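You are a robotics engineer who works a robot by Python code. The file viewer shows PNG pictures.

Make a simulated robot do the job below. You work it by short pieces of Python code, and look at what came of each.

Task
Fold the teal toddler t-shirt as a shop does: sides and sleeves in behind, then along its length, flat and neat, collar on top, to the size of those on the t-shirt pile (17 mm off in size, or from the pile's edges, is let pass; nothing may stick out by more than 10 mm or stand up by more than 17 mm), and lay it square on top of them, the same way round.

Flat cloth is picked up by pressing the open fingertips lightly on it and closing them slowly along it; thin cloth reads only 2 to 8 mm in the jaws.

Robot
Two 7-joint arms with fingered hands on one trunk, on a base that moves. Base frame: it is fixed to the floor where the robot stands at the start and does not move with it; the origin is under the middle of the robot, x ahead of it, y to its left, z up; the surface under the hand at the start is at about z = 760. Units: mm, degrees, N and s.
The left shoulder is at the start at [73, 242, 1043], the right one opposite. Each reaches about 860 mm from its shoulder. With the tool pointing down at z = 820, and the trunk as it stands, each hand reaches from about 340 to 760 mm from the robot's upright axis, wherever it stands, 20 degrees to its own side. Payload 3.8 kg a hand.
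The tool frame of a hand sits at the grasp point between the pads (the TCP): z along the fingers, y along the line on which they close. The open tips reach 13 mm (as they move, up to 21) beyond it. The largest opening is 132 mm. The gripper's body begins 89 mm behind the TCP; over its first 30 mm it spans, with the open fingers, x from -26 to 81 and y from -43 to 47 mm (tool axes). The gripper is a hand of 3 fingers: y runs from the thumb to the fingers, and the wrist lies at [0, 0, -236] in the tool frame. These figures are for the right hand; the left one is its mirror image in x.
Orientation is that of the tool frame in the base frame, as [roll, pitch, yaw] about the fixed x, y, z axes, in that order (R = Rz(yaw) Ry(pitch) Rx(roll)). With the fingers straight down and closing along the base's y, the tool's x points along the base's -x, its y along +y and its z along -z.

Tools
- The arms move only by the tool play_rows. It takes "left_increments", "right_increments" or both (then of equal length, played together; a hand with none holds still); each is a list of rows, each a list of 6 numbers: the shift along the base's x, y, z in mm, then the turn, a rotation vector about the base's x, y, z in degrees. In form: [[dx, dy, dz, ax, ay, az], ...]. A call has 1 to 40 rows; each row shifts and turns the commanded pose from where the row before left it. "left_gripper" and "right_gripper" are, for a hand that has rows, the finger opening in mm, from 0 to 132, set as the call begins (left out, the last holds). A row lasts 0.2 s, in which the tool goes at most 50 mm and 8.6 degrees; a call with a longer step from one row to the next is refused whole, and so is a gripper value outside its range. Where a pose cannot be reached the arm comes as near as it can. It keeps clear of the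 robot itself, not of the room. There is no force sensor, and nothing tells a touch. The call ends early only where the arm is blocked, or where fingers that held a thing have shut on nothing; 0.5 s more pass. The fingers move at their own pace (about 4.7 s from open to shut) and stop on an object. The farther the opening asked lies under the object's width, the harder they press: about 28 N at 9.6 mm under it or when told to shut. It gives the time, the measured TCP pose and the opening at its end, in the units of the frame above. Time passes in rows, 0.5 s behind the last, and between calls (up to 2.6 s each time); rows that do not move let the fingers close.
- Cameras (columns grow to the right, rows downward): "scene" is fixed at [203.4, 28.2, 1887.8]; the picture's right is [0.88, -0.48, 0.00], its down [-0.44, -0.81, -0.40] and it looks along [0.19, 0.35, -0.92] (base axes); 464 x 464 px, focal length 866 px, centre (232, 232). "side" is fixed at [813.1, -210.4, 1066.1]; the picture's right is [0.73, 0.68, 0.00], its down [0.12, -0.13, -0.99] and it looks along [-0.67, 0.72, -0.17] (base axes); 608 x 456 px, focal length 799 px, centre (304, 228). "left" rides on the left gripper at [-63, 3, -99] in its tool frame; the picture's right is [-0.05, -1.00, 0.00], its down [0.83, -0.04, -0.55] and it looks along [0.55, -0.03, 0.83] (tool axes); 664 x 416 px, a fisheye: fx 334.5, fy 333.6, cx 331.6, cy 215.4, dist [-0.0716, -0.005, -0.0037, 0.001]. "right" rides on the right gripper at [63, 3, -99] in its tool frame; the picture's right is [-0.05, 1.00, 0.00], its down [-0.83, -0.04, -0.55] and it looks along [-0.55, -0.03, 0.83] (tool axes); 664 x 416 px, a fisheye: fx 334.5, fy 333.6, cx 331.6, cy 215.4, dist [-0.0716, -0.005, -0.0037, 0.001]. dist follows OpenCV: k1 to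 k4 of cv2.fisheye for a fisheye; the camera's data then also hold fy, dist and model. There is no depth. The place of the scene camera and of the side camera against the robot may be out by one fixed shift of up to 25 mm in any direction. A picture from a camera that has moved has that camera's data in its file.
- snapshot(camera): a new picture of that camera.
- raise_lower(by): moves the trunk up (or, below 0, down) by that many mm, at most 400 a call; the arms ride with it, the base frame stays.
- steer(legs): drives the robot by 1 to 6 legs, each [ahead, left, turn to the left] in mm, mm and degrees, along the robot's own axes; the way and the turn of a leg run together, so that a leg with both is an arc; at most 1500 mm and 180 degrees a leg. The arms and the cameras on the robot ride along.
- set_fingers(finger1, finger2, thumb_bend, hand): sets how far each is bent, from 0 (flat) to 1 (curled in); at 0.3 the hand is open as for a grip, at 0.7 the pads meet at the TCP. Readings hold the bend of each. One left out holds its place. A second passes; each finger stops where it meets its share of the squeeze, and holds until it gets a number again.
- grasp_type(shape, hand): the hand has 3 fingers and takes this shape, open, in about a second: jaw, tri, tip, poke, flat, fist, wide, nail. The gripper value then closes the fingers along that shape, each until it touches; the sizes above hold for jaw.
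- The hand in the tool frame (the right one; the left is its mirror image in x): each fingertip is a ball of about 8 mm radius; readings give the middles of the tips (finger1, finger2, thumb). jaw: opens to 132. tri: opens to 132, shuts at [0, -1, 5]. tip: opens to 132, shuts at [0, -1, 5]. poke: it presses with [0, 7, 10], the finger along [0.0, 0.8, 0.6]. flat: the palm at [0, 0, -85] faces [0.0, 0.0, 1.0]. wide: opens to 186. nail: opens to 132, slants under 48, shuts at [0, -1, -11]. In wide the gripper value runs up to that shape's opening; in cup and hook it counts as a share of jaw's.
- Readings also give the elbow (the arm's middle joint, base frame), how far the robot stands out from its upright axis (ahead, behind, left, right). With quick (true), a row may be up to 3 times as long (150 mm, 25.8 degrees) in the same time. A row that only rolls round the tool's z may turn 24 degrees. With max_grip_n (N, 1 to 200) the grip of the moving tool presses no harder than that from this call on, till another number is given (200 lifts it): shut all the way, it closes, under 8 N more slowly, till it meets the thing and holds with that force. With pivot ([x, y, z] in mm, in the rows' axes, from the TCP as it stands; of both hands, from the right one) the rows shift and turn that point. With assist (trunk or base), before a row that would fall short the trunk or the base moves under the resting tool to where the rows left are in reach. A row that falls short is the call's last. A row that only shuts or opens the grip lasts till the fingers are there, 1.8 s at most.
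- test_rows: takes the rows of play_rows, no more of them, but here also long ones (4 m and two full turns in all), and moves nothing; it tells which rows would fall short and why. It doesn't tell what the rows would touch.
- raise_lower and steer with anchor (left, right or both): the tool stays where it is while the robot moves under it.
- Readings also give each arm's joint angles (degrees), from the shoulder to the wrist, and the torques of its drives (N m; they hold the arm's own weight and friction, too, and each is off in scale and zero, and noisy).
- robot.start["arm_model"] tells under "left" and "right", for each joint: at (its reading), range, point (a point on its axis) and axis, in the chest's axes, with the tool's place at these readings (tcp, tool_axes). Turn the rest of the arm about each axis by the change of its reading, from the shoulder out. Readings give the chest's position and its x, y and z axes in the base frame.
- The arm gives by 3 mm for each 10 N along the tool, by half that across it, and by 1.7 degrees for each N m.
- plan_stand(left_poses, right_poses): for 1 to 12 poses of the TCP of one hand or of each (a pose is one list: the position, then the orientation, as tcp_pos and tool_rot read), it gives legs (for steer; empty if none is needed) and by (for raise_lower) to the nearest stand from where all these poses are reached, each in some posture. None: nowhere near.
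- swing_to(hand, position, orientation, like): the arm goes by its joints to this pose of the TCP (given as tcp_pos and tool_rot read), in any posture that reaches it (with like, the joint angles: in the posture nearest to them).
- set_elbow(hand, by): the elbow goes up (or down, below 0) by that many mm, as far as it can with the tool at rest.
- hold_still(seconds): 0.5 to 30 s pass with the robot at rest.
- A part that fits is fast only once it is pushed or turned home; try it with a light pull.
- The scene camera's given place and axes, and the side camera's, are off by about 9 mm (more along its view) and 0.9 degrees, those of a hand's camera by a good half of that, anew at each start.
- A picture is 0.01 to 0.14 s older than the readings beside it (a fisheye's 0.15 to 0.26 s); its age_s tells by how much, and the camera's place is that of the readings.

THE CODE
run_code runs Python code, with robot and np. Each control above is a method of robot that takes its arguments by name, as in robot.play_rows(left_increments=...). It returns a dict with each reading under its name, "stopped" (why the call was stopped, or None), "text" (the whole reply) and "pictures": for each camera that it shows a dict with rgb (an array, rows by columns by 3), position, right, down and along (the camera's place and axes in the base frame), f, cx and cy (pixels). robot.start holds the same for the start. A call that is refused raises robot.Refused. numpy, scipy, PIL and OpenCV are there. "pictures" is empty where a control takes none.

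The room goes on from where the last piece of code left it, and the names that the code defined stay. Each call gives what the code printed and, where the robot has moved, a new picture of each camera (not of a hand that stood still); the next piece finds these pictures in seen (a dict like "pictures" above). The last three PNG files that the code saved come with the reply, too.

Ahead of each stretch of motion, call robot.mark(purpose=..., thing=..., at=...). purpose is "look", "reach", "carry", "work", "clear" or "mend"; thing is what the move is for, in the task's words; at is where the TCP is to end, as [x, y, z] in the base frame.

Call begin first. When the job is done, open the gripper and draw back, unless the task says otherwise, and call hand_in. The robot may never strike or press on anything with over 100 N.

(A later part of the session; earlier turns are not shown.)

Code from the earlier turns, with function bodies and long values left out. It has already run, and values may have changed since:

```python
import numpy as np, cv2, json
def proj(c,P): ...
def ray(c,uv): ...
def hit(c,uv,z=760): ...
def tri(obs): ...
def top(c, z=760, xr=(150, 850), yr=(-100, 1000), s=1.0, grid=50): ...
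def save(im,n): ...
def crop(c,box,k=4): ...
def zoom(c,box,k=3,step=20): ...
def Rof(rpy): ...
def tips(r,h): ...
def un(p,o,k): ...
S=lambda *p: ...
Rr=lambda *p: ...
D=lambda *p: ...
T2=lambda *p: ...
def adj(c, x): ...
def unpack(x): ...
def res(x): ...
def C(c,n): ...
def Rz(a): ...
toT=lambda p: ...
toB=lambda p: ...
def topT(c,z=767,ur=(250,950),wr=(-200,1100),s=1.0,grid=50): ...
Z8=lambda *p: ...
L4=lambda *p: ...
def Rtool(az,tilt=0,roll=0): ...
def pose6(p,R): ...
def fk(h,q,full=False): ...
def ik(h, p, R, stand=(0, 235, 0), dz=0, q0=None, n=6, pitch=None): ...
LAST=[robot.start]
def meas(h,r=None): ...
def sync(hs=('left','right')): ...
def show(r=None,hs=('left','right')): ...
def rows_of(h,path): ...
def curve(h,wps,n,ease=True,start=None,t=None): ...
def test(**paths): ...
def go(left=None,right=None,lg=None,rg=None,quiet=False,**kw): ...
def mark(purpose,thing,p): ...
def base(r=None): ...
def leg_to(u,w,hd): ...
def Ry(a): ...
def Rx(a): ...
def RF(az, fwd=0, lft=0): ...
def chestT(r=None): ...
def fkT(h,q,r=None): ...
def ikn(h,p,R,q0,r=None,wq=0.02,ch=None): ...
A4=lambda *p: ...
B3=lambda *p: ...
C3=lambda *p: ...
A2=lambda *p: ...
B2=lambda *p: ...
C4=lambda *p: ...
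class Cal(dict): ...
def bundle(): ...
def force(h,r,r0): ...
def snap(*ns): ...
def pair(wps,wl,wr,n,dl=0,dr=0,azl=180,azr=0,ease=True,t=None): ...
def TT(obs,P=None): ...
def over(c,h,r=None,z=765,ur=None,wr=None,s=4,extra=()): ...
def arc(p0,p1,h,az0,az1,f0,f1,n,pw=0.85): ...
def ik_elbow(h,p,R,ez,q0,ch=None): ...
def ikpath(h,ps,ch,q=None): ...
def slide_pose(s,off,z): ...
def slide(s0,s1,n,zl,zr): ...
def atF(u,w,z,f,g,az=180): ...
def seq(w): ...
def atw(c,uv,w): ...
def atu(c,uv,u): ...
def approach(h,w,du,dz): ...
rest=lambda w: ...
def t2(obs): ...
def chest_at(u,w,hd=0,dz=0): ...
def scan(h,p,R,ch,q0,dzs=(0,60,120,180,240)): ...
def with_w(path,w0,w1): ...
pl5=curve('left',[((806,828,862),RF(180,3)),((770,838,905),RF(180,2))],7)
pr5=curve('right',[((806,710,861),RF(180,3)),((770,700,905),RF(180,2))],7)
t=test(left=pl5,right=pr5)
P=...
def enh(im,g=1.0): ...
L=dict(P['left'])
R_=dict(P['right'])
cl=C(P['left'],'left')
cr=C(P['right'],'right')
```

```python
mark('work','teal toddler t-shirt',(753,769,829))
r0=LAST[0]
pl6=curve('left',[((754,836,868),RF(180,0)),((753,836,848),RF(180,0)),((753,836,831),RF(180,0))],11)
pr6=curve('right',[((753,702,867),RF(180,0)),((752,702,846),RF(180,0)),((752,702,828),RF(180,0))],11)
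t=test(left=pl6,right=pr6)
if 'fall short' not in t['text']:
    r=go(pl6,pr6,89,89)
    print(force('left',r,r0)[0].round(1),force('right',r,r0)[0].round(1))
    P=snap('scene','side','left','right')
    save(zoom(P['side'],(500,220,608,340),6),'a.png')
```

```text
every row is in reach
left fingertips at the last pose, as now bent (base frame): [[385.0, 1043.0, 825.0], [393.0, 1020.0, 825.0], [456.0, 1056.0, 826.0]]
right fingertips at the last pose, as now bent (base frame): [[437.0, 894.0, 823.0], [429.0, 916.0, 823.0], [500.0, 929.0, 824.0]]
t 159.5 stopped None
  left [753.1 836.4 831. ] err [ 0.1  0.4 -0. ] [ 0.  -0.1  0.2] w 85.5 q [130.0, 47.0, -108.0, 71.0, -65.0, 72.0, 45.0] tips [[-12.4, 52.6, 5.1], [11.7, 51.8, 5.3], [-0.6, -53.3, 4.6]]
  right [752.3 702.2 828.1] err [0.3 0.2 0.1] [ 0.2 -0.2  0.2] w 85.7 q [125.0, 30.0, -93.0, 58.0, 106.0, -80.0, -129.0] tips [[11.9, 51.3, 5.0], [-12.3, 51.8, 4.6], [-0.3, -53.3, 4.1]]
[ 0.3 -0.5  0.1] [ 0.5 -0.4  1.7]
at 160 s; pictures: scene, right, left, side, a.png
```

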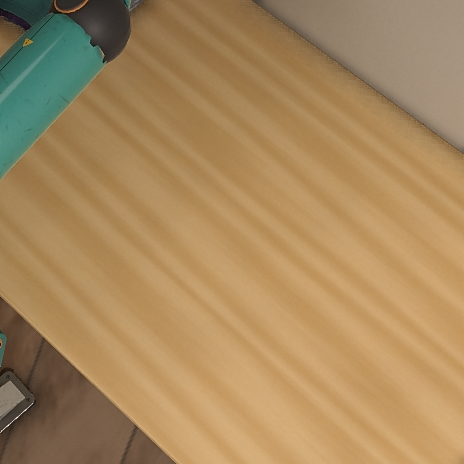

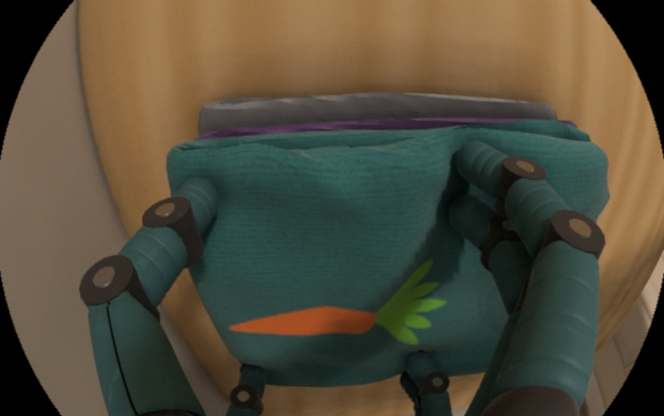

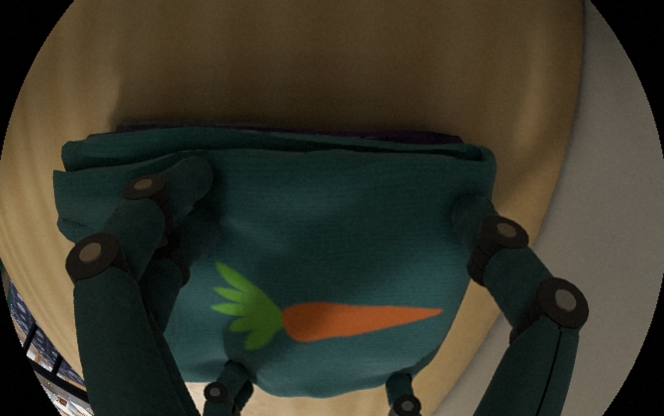

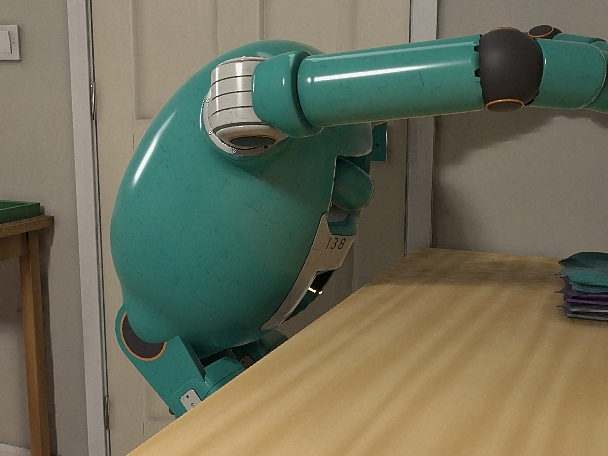

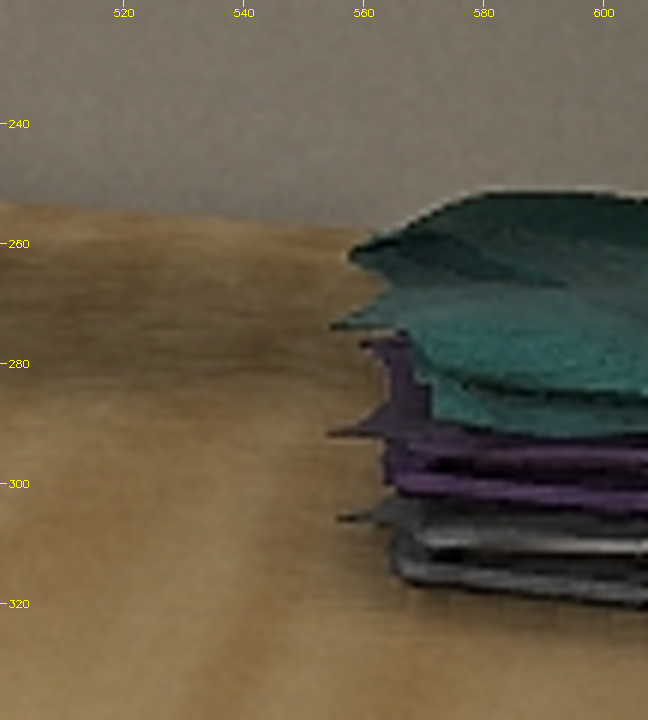

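```python
r1=LAST[0]
pl7=curve('left',[((753,836,825),RF(180,0))],3)
pr7=curve('right',[((752,702,822),RF(180,0))],3)
r=go(pl7,pr7)
print(force('left',r,r1)[0].round(1),force('right',r,r1)[0].round(1))
P=snap('scene','side','left','right')
save(zoom(P['side'],(500,220,608,340),6),'a.png')
```

```text
t 162.2 stopped None
  left [753.  836.1 826. ] err [-0.   0.1  1. ] [ 0.  -0.   0.2] w 88.3 q [130.0, 47.0, -108.0, 71.0, -65.0, 72.0, 45.0] tips [[-12.4, 52.6, 5.1], [11.7, 51.8, 5.3], [0.1, -54.3, 4.1]]
  right [752.4 702.3 824.4] err [0.4 0.3 2.4] [0.3 0.  0.2] w 88.8 q [124.0, 30.0, -93.0, 57.0, 106.0, -80.0, -129.0] tips [[11.9, 51.3, 5.0], [-11.7, 53.5, 4.9], [-0.3, -53.3, 4.1]]
[0.6 0.4 3. ] [-0.2 -0.2  3.6]
at 162 s; pictures: scene, right, left, side, a.png
```

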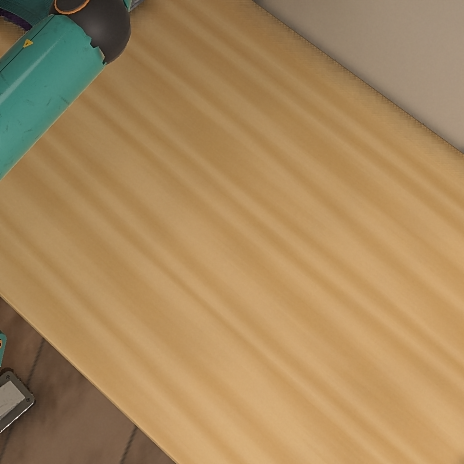

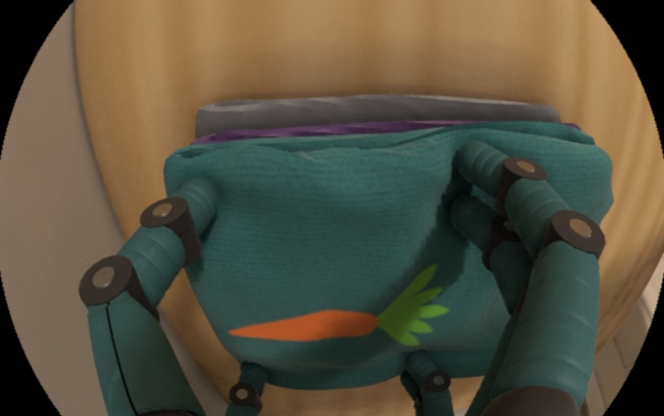

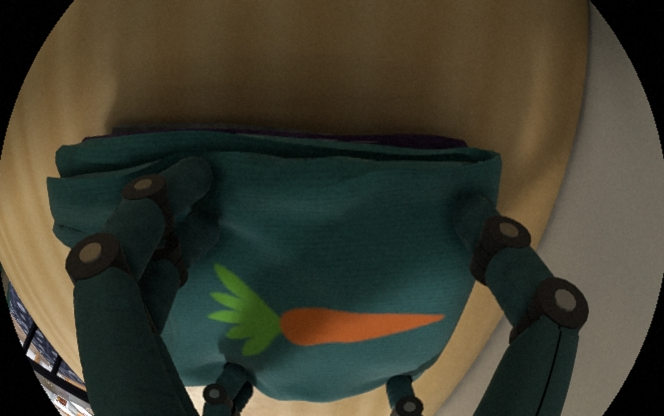

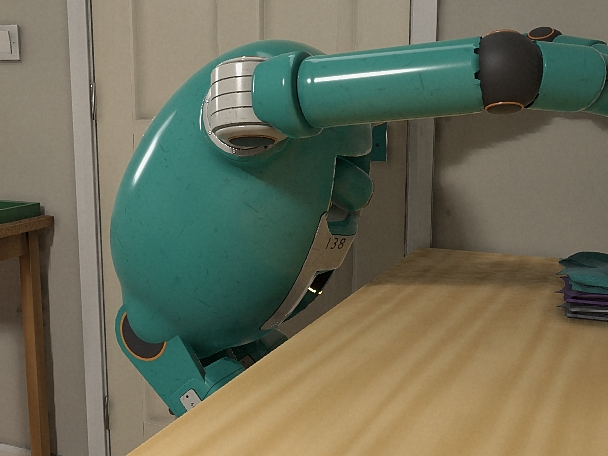

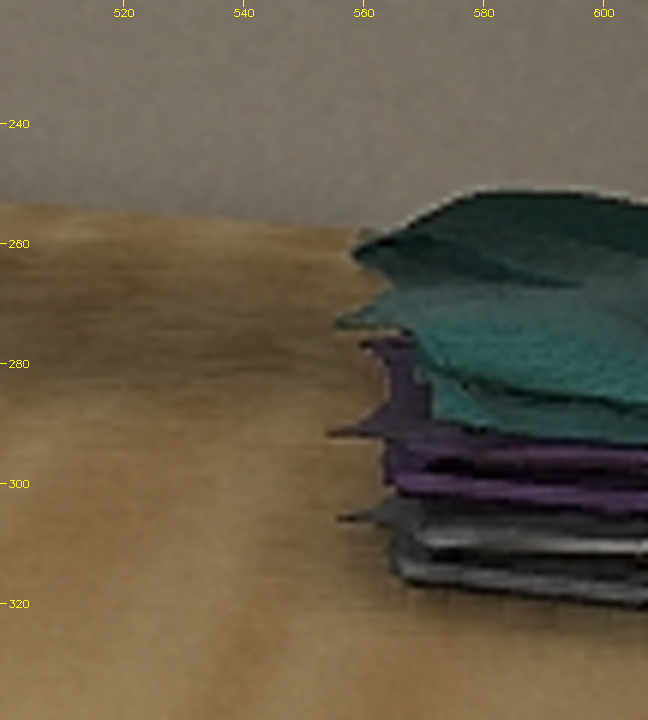

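```python
mark('clear','teal toddler t-shirt',(735,769,925))
pl8=curve('left',[((753,836,858),RF(180,0)),((735,838,925),RF(180,0))],9)
pr8=curve('right',[((752,702,856),RF(180,0)),((735,700,925),RF(180,0))],9)
t=test(left=pl8,right=pr8)
ch=chestT(); ikpath('left',[pl8[-1]],ch)
r=go(pl8[:4],pr8[:4],quiet=True) if False else None
r=go(pl8,pr8)
print(toT(r['left_elbow']))
P=snap('scene','side','left','right')
a=topT(C(P['left'],'left'),825,(560,860),(640,900),2.4,50);b=topT(C(P['right'],'right'),825,(560,860),(640,900),2.4,50)
save(np.hstack([enh(a,0.8),enh(b,0.9)]),'b.png')
save(zoom(P['side'],(500,220,608,340),6),'a.png')
```

```text
every row is in reach
left fingertips at the last pose, as now bent (base frame): [[351.0, 1033.0, 920.0], [360.0, 1010.0, 920.0], [455.0, 1058.0, 920.0]]
right fingertips at the last pose, as now bent (base frame): [[406.0, 880.0, 920.0], [397.0, 903.0, 920.0], [501.0, 928.0, 920.0]]
   left [735. 838. 925.] 0.0 [ 139.   51. -105.   74.  -62.   81.   46.] [ 510. 1032. 1194.]
t 164.5 stopped None
  left [735.7 838.7 925. ] err [ 0.7  0.7 -0. ] [ 0.  -0.1  0.1] w 88.9 q [140.0, 51.0, -106.0, 74.0, -61.0, 81.0, 46.0] tips [[-12.4, 52.6, 5.1], [12.0, 52.5, 4.5], [0.1, -54.3, 4.1]]
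  right [735.4 700.6 924.9] err [ 0.4  0.6 -0.1] [-0.1  0.1  0.1] w 89.7 q [134.0, 34.0, -91.0, 60.0, 111.0, -89.0, -127.0] tips [[11.9, 51.3, 5.0], [-11.8, 51.9, 6.0], [0.4, -53.7, 3.5]]
[ 509.86025271 1031.84541609 1194.7       ]
at 165 s; pictures: scene, right, left, side, b.png, a.png
```

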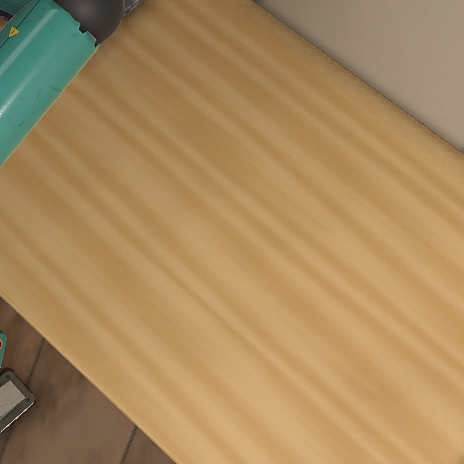

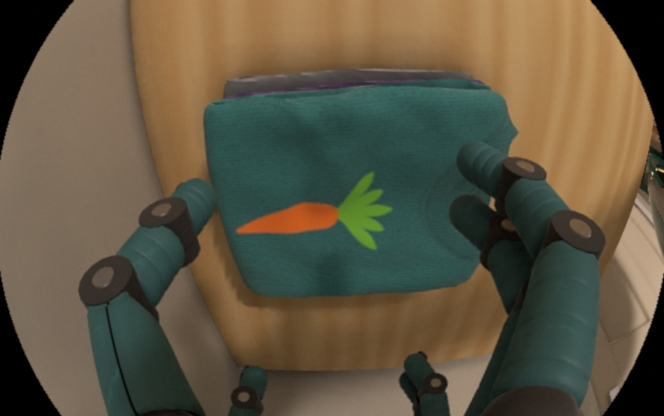

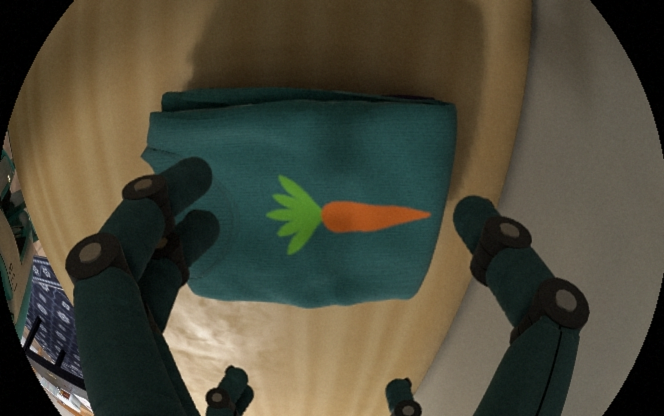

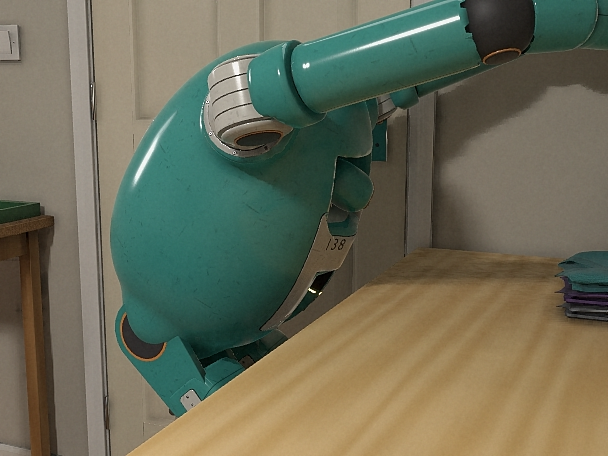

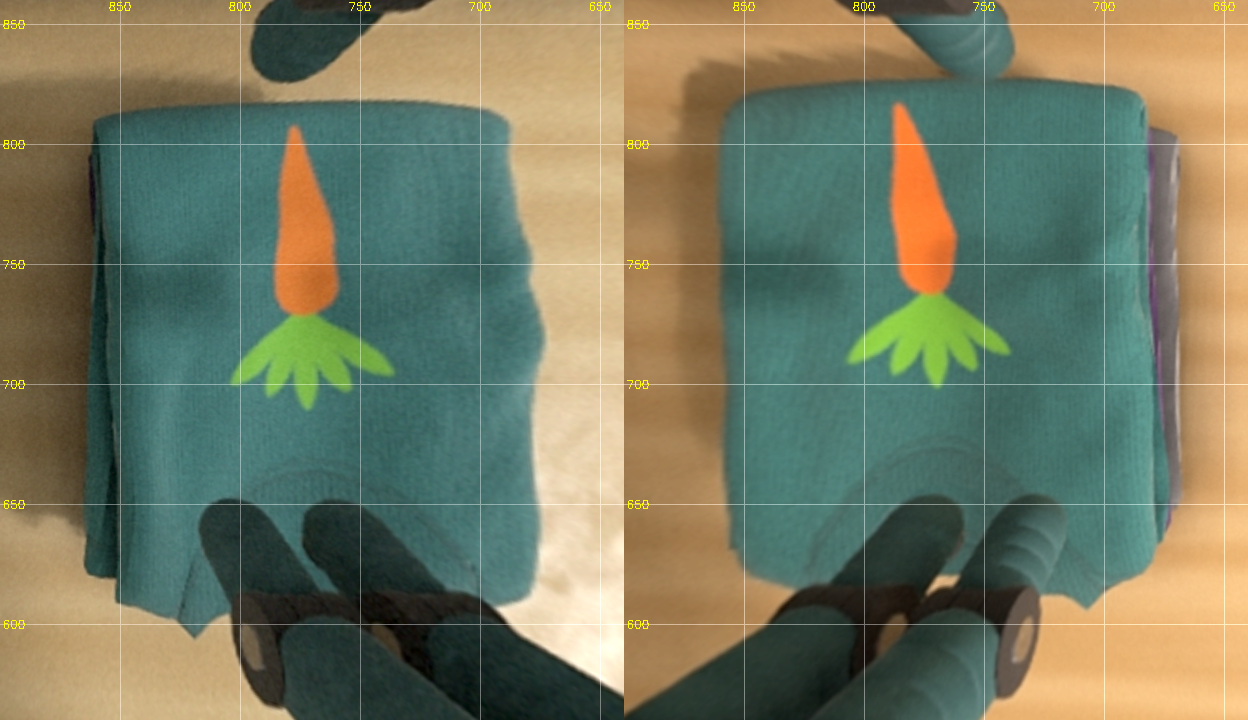

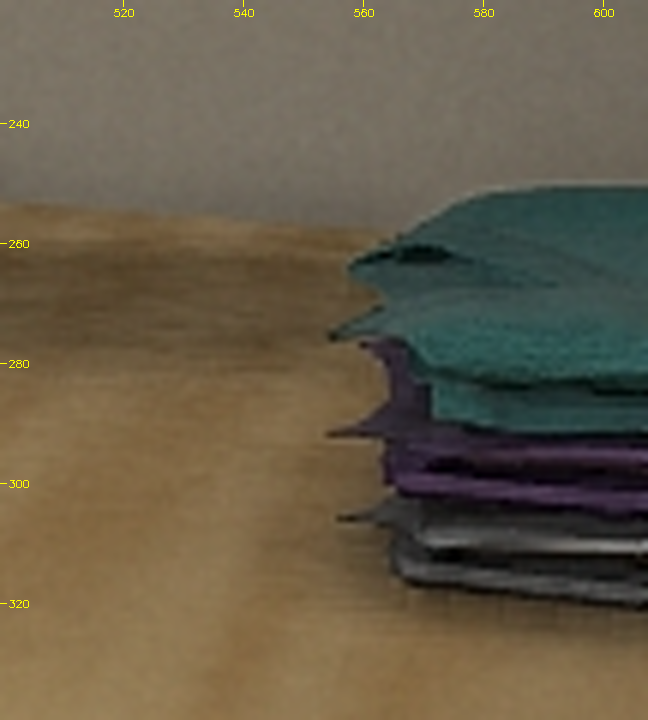

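```python
L=dict(P['left']);R_=dict(P['right']); L['rgb']=enh(L['rgb'],0.75);R_['rgb']=enh(R_['rgb'],0.9)
save(zoom(L,(125,70,475,320),3),'a.png'); save(zoom(R_,(185,55,535,310),3),'b.png')
cl=C(P['left'],'left');cr=C(P['right'],'right')
def tealmask(im):
    x=cv2.GaussianBlur(im,(3,3),0).astype(int); return (x[...,1]>x[...,0]+8)&(x[...,2]>x[...,0]+5)
ml=tealmask(P['left']['rgb']); mr=tealmask(P['right']['rgb'])
print('right side, from left cam')
for x in range(200,420,15):
    y=max(y for y in range(270,330) if ml[y,x]); print(x,y,atw(cl,(x,y+.5),686)[[0,2]],end=' | ')
print('\nleft side, from right cam')
for x in range(255,470,15):
    y=max(y for y in range(260,320) if mr[y,x]); print(x,y,atw(cr,(x,y+.5),851)[[0,2]],end=' | ')
P_pat=P
```

```text
right side, from left cam
200 295 [621.4 831.9] | 215 298 [636.8 833.4] | 230 299 [650.9 832.7] | 245 299 [664.5 831.1] | 260 300 [678.  830.8] | 275 301 [691.3 830.7] | 290 303 [704.5 831.9] | 305 306 [717.6 834.4] | 320 305 [730.3 832.5] | 335 303 [743.1 829.6] | 350 303 [756.  829.2] | 365 300 [769.3 825.3] | 380 299 [782.8 824. ] | 395 297 [796.8 821.5] | 410 296 [811.  820.5] | 
left side, from right cam
255 290 [813.8 826.7] | 270 294 [799.2 831.3] | 285 295 [785.7 832.3] | 300 295 [772.5 832.3] | 315 294 [759.6 831.2] | 330 294 [746.7 831.5] | 345 294 [733.9 831.9] | 360 292 [721.  830.1] | 375 291 [708.1 829.6] | 390 290 [694.9 829.3] | 405 290 [681.7 830.3] | 420 289 [668.2 830.3] | 435 287 [654.  829.3] | 450 285 [639.4 828.4] | 465 278 [622.3 821.2] |
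at 165 s; pictures: a.png, b.png
```

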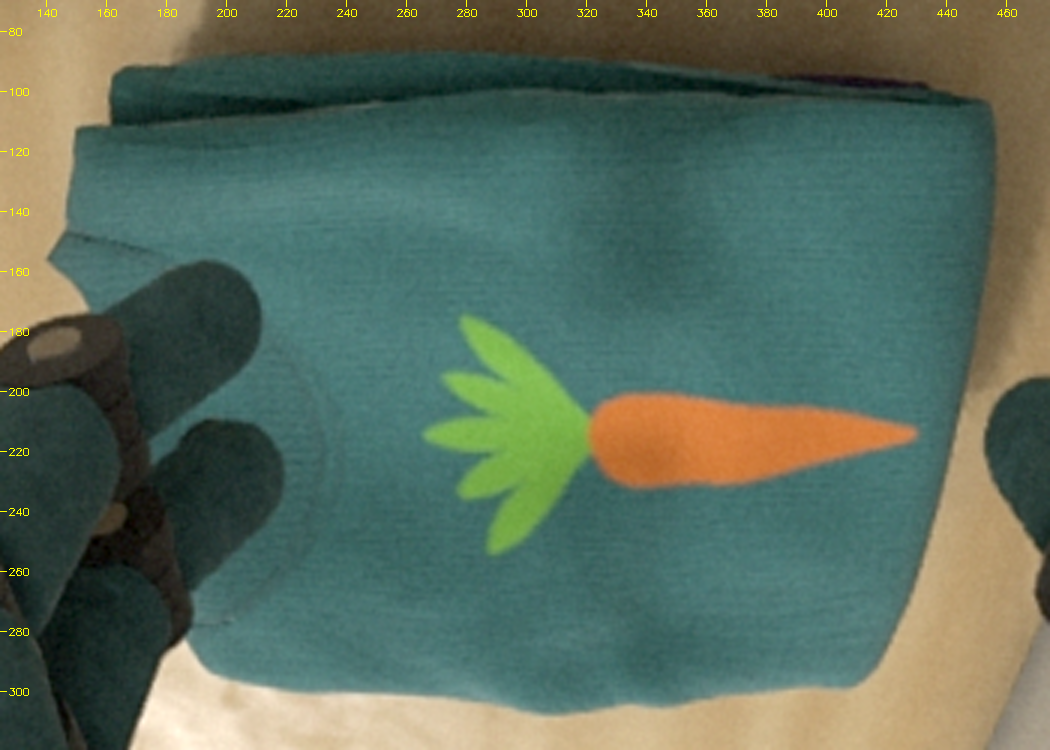

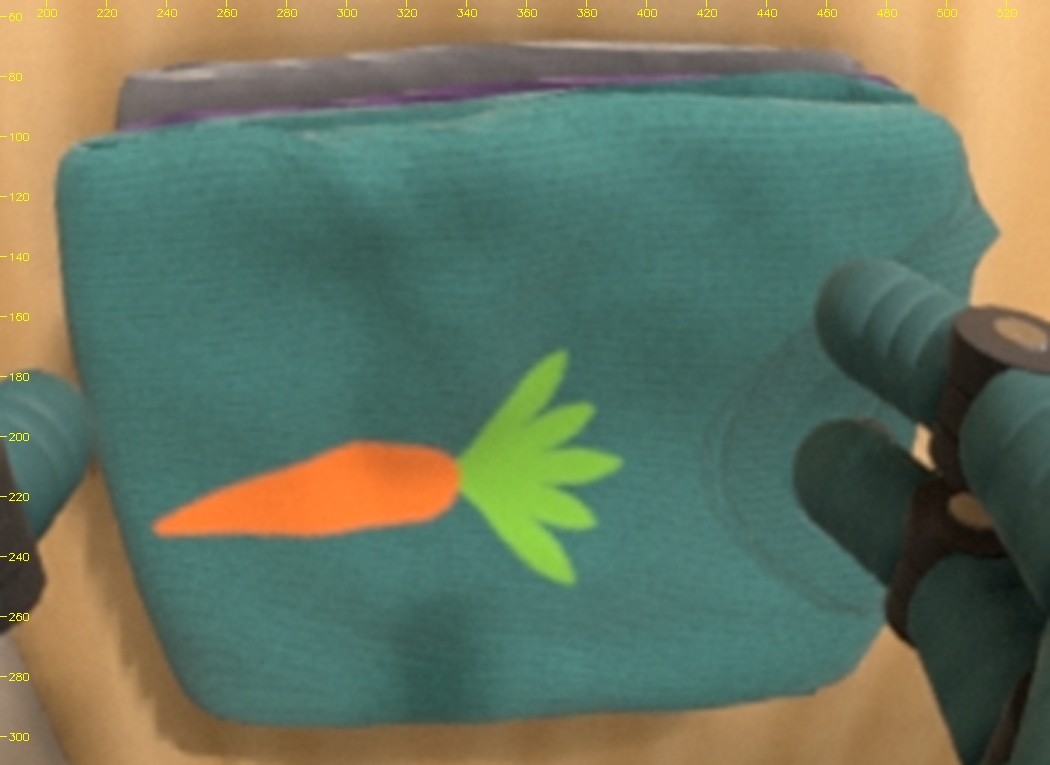

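```python
for n,l,rr in [('tip',(430,214),(235,231)),('base',(321,215),(338,213)),('leafL',(278,175),(376,249)),('leafR',(287,254),(373,171)),('leafM',(265,215),(392,208)),('neck',(233,222),(425,210))]:
    print(n,TT({'left':l,'right':rr},P))
H=lambda c,uv,z: toT(hit(c,uv,z)).round(1)[:2]
print('apex L',[H(cl,uv,818) for uv in [(456,115),(452,170),(441,220),(425,270)]])
print('apex R',[H(cr,uv,818) for uv in [(203,120),(209,170),(222,220),(241,270)]])
print('collar tips',H(cl,(140,156),825),H(cr,(518,132),825))
print('left lower layer',[H(cl,uv,808) for uv in [(163,93),(220,88),(300,87),(380,94),(452,103)]])
print('right lower layer',[H(cr,uv,808) for uv in [(212,102),(260,93),(340,88),(420,81),(470,79),(490,88)]])
print('purple L',[H(cl,uv,797) for uv in [(390,94),(433,97)]],'purple R',[H(cr,uv,797) for uv in [(224,97),(300,88),(400,80),(480,81)]])
```

```text
tip (array([810.3, 780.5, 830.8]), array([6.4, 6.1]))
base (array([733.2, 772.7, 824. ]), array([6. , 5.9]))
leafL (array([704.6, 805.3, 827.6]), array([6.8, 5.7]))
leafR (array([708.5, 738.4, 827.1]), array([5.9, 6.8]))
leafM (array([693.3, 770.9, 823.2]), array([6.5, 6.3]))
neck (array([670.4, 769. , 830.5]), array([6. , 5.9]))
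apex L [array([815. , 851.9]), array([819.8, 811.2]), array([820.4, 768.5]), array([818.6, 716.7])]
apex R [array([827.2, 696.5]), array([830.3, 735.4]), array([829.6, 779.9]), array([825., 834.])]
collar tips [594.  819.1] [606.3 707. ]
left lower layer [array([612.2, 861.3]), array([657.9, 861. ]), array([712.3, 860.2]), array([764.1, 858.1]), array([814.7, 857.7])]
right lower layer [array([822.3, 686.6]), array([786.6, 684.5]), array([732.9, 684.8]), array([679.2, 679.4]), array([642.3, 675.1]), array([625.5, 680.1])]
purple L [array([772.7, 856.5]), array([803.8, 857.9])] purple R [array([816.7, 686.5]), array([760.5, 685.6]), array([691. , 681.2]), array([629.2, 677.5])]
at 165 s; pictures: none, as the robot has not moved
```

```python
pl9=curve('left',[((690,810,975),RF(180,-6)),((610,760,1005),RF(180,-14))],10)
pr9=curve('right',[((690,660,970),RF(180,-6)),((600,560,995),RF(180,-14))],10)
t=test(left=pl9,right=pr9)
ch=chestT(); ikpath('left',pl9[2::3]+[pl9[-1]],ch); ikpath('right',pr9[2::3]+[pr9[-1]],ch)
```

```text
every row is in reach
left fingertips at the last pose, as now bent (base frame): [[261.0, 917.0, 1012.0], [268.0, 894.0, 1013.0], [362.0, 941.0, 988.0]]
right fingertips at the last pose, as now bent (base frame): [[328.0, 703.0, 1002.0], [319.0, 725.0, 1001.0], [420.0, 749.0, 977.0]]
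   left [715. 826. 953.] 0.0 [ 142.   51. -105.   74.  -58.   86.   47.] [ 506. 1026. 1207.]
   left [661. 792. 991.] 0.0 [ 146.   49. -103.   77.  -51.   92.   53.] [ 498. 1014. 1228.]
   left [ 614.  762. 1005.] 0.0 [ 148.   48. -101.   81.  -45.   93.   59.] [ 494. 1004. 1238.]
   left [ 610.  760. 1005.] 0.0 [ 149.   48. -101.   82.  -45.   93.   59.] [ 494. 1003. 1239.]
   right [710. 679. 955.] 0.0 [ 136.   40.  -90.   66.  115.  -93. -126.] [ 528.  453. 1176.]
   right [650. 619. 986.] 0.0 [ 138.   53.  -89.   81.  121.  -98. -122.] [ 506.  384. 1195.]
   right [603. 564. 995.] 0.0 [ 138.   64.  -88.   93.  125. -100. -121.] [ 478.  327. 1198.]
   right [600. 560. 995.] 0.0 [ 138.   65.  -88.   94.  126. -100. -121.] [ 476.  323. 1198.]
at 165 s; pictures: scene, side
```

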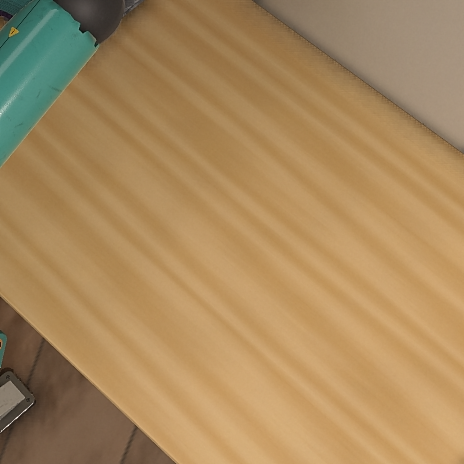

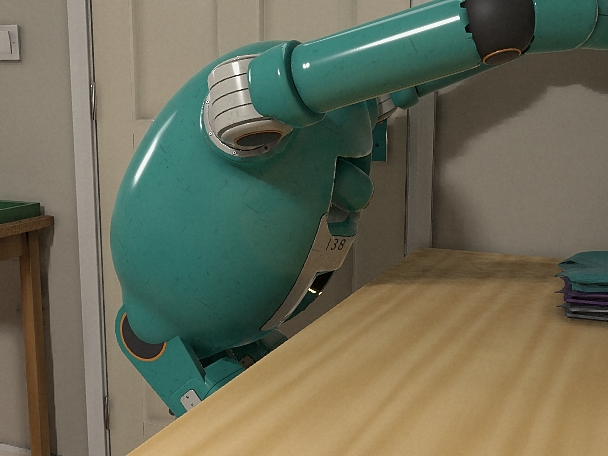

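```python
mark('clear','teal toddler t-shirt',(610,760,1005))
r=go(pl9,pr9,132,132)
P=snap('scene','side','left','right')
a=topT(C(P['left'],'left'),820,(560,860),(640,900),2.4,50);b=topT(C(P['right'],'right'),820,(560,860),(640,900),2.4,50)
save(np.hstack([enh(a,0.8),enh(b,0.9)]),'b.png')
save(zoom(P['side'],(500,220,608,340),6),'a.png')
```

```text
t 167.0 stopped None
  left [ 609.9  760.  1005. ] err [-0.1  0.   0. ] [-0.1  0.  -0.1] w 132.0 q [149.0, 48.0, -101.0, 82.0, -44.0, 93.0, 59.0] tips [[-12.0, 74.1, 4.8], [11.8, 73.1, 4.5], [0.0, -74.9, 4.5]]
  right [600.  560.5 994.2] err [-0.   0.5 -0.8] [ 0.1 -0.  -0.2] w 131.4 q [138.0, 65.0, -87.0, 94.0, 125.0, -100.0, -120.0] tips [[12.1, 73.8, 6.1], [-12.6, 73.7, 4.9], [-0.2, -74.7, 4.3]]
at 167 s; pictures: scene, right, left, side, b.png, a.png
```

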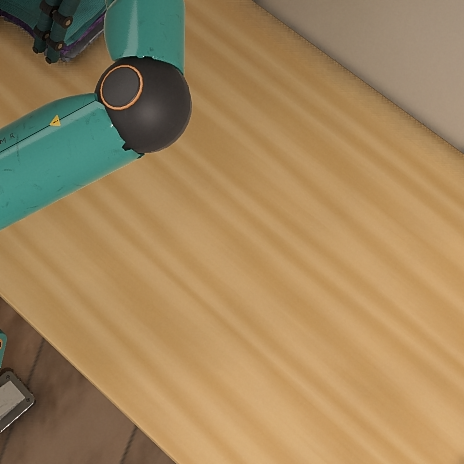

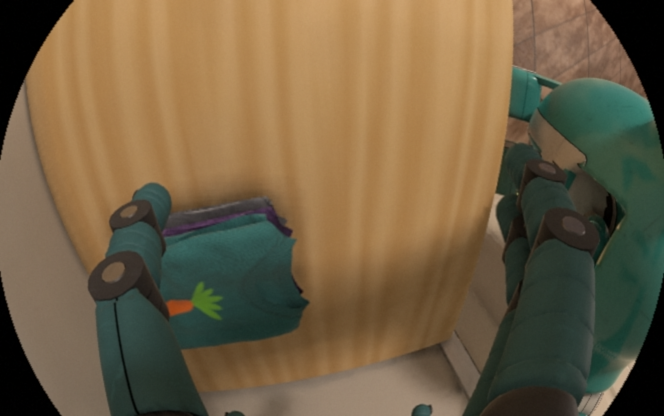

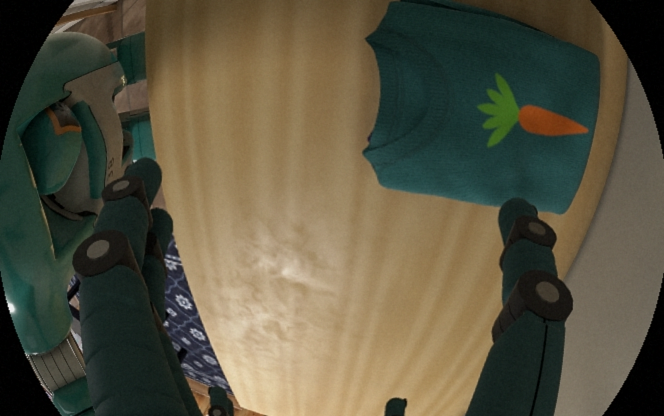

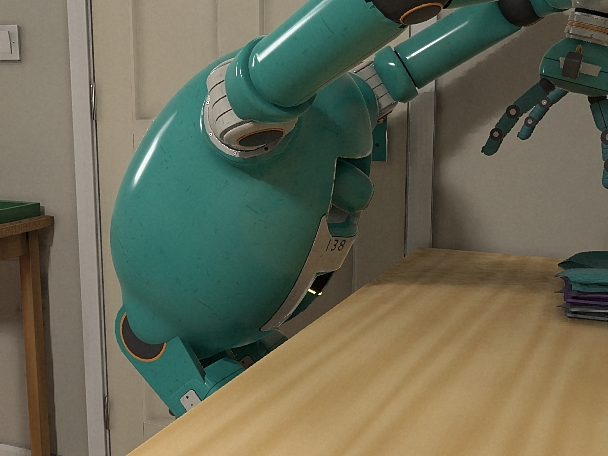

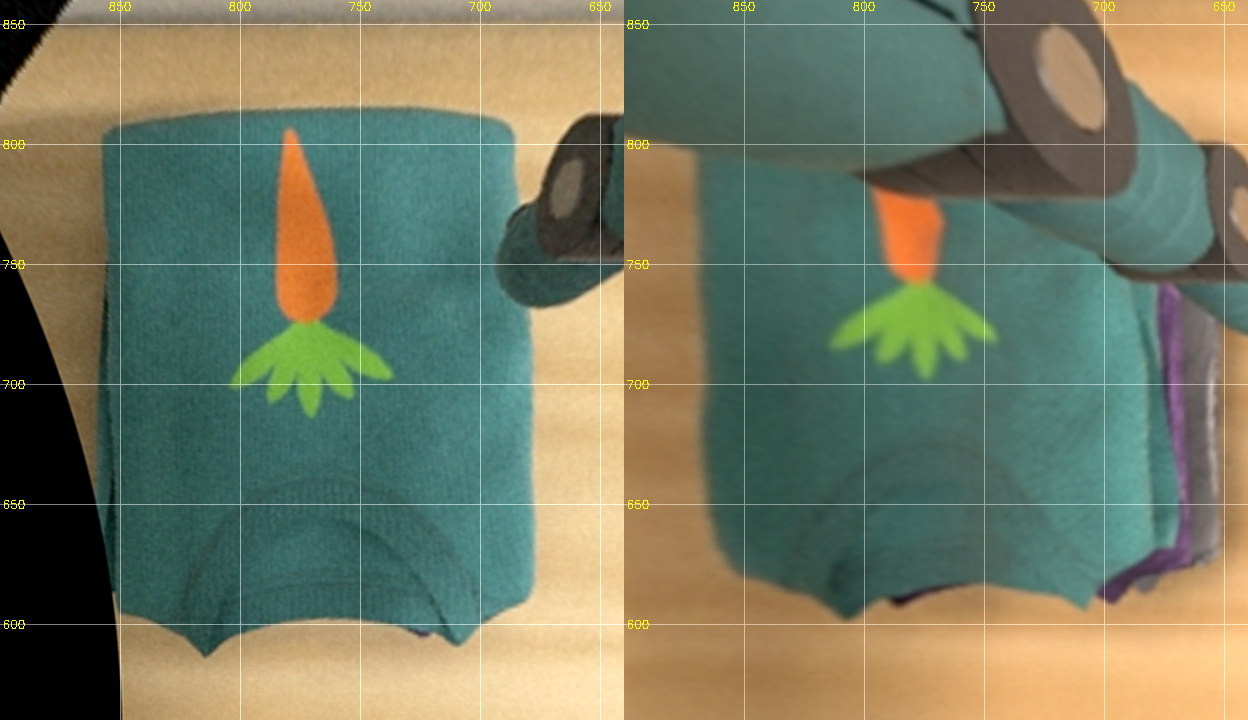

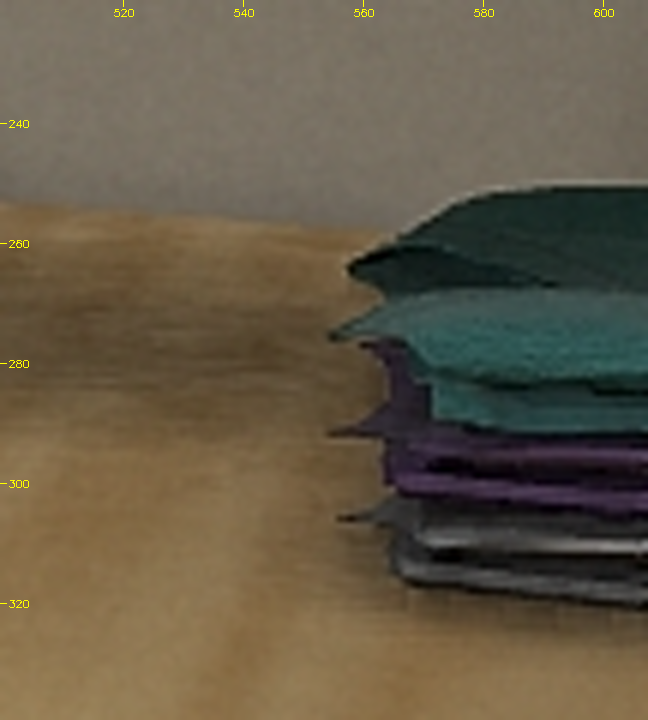

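Request:
hand_in()

```text
Handed in.
```

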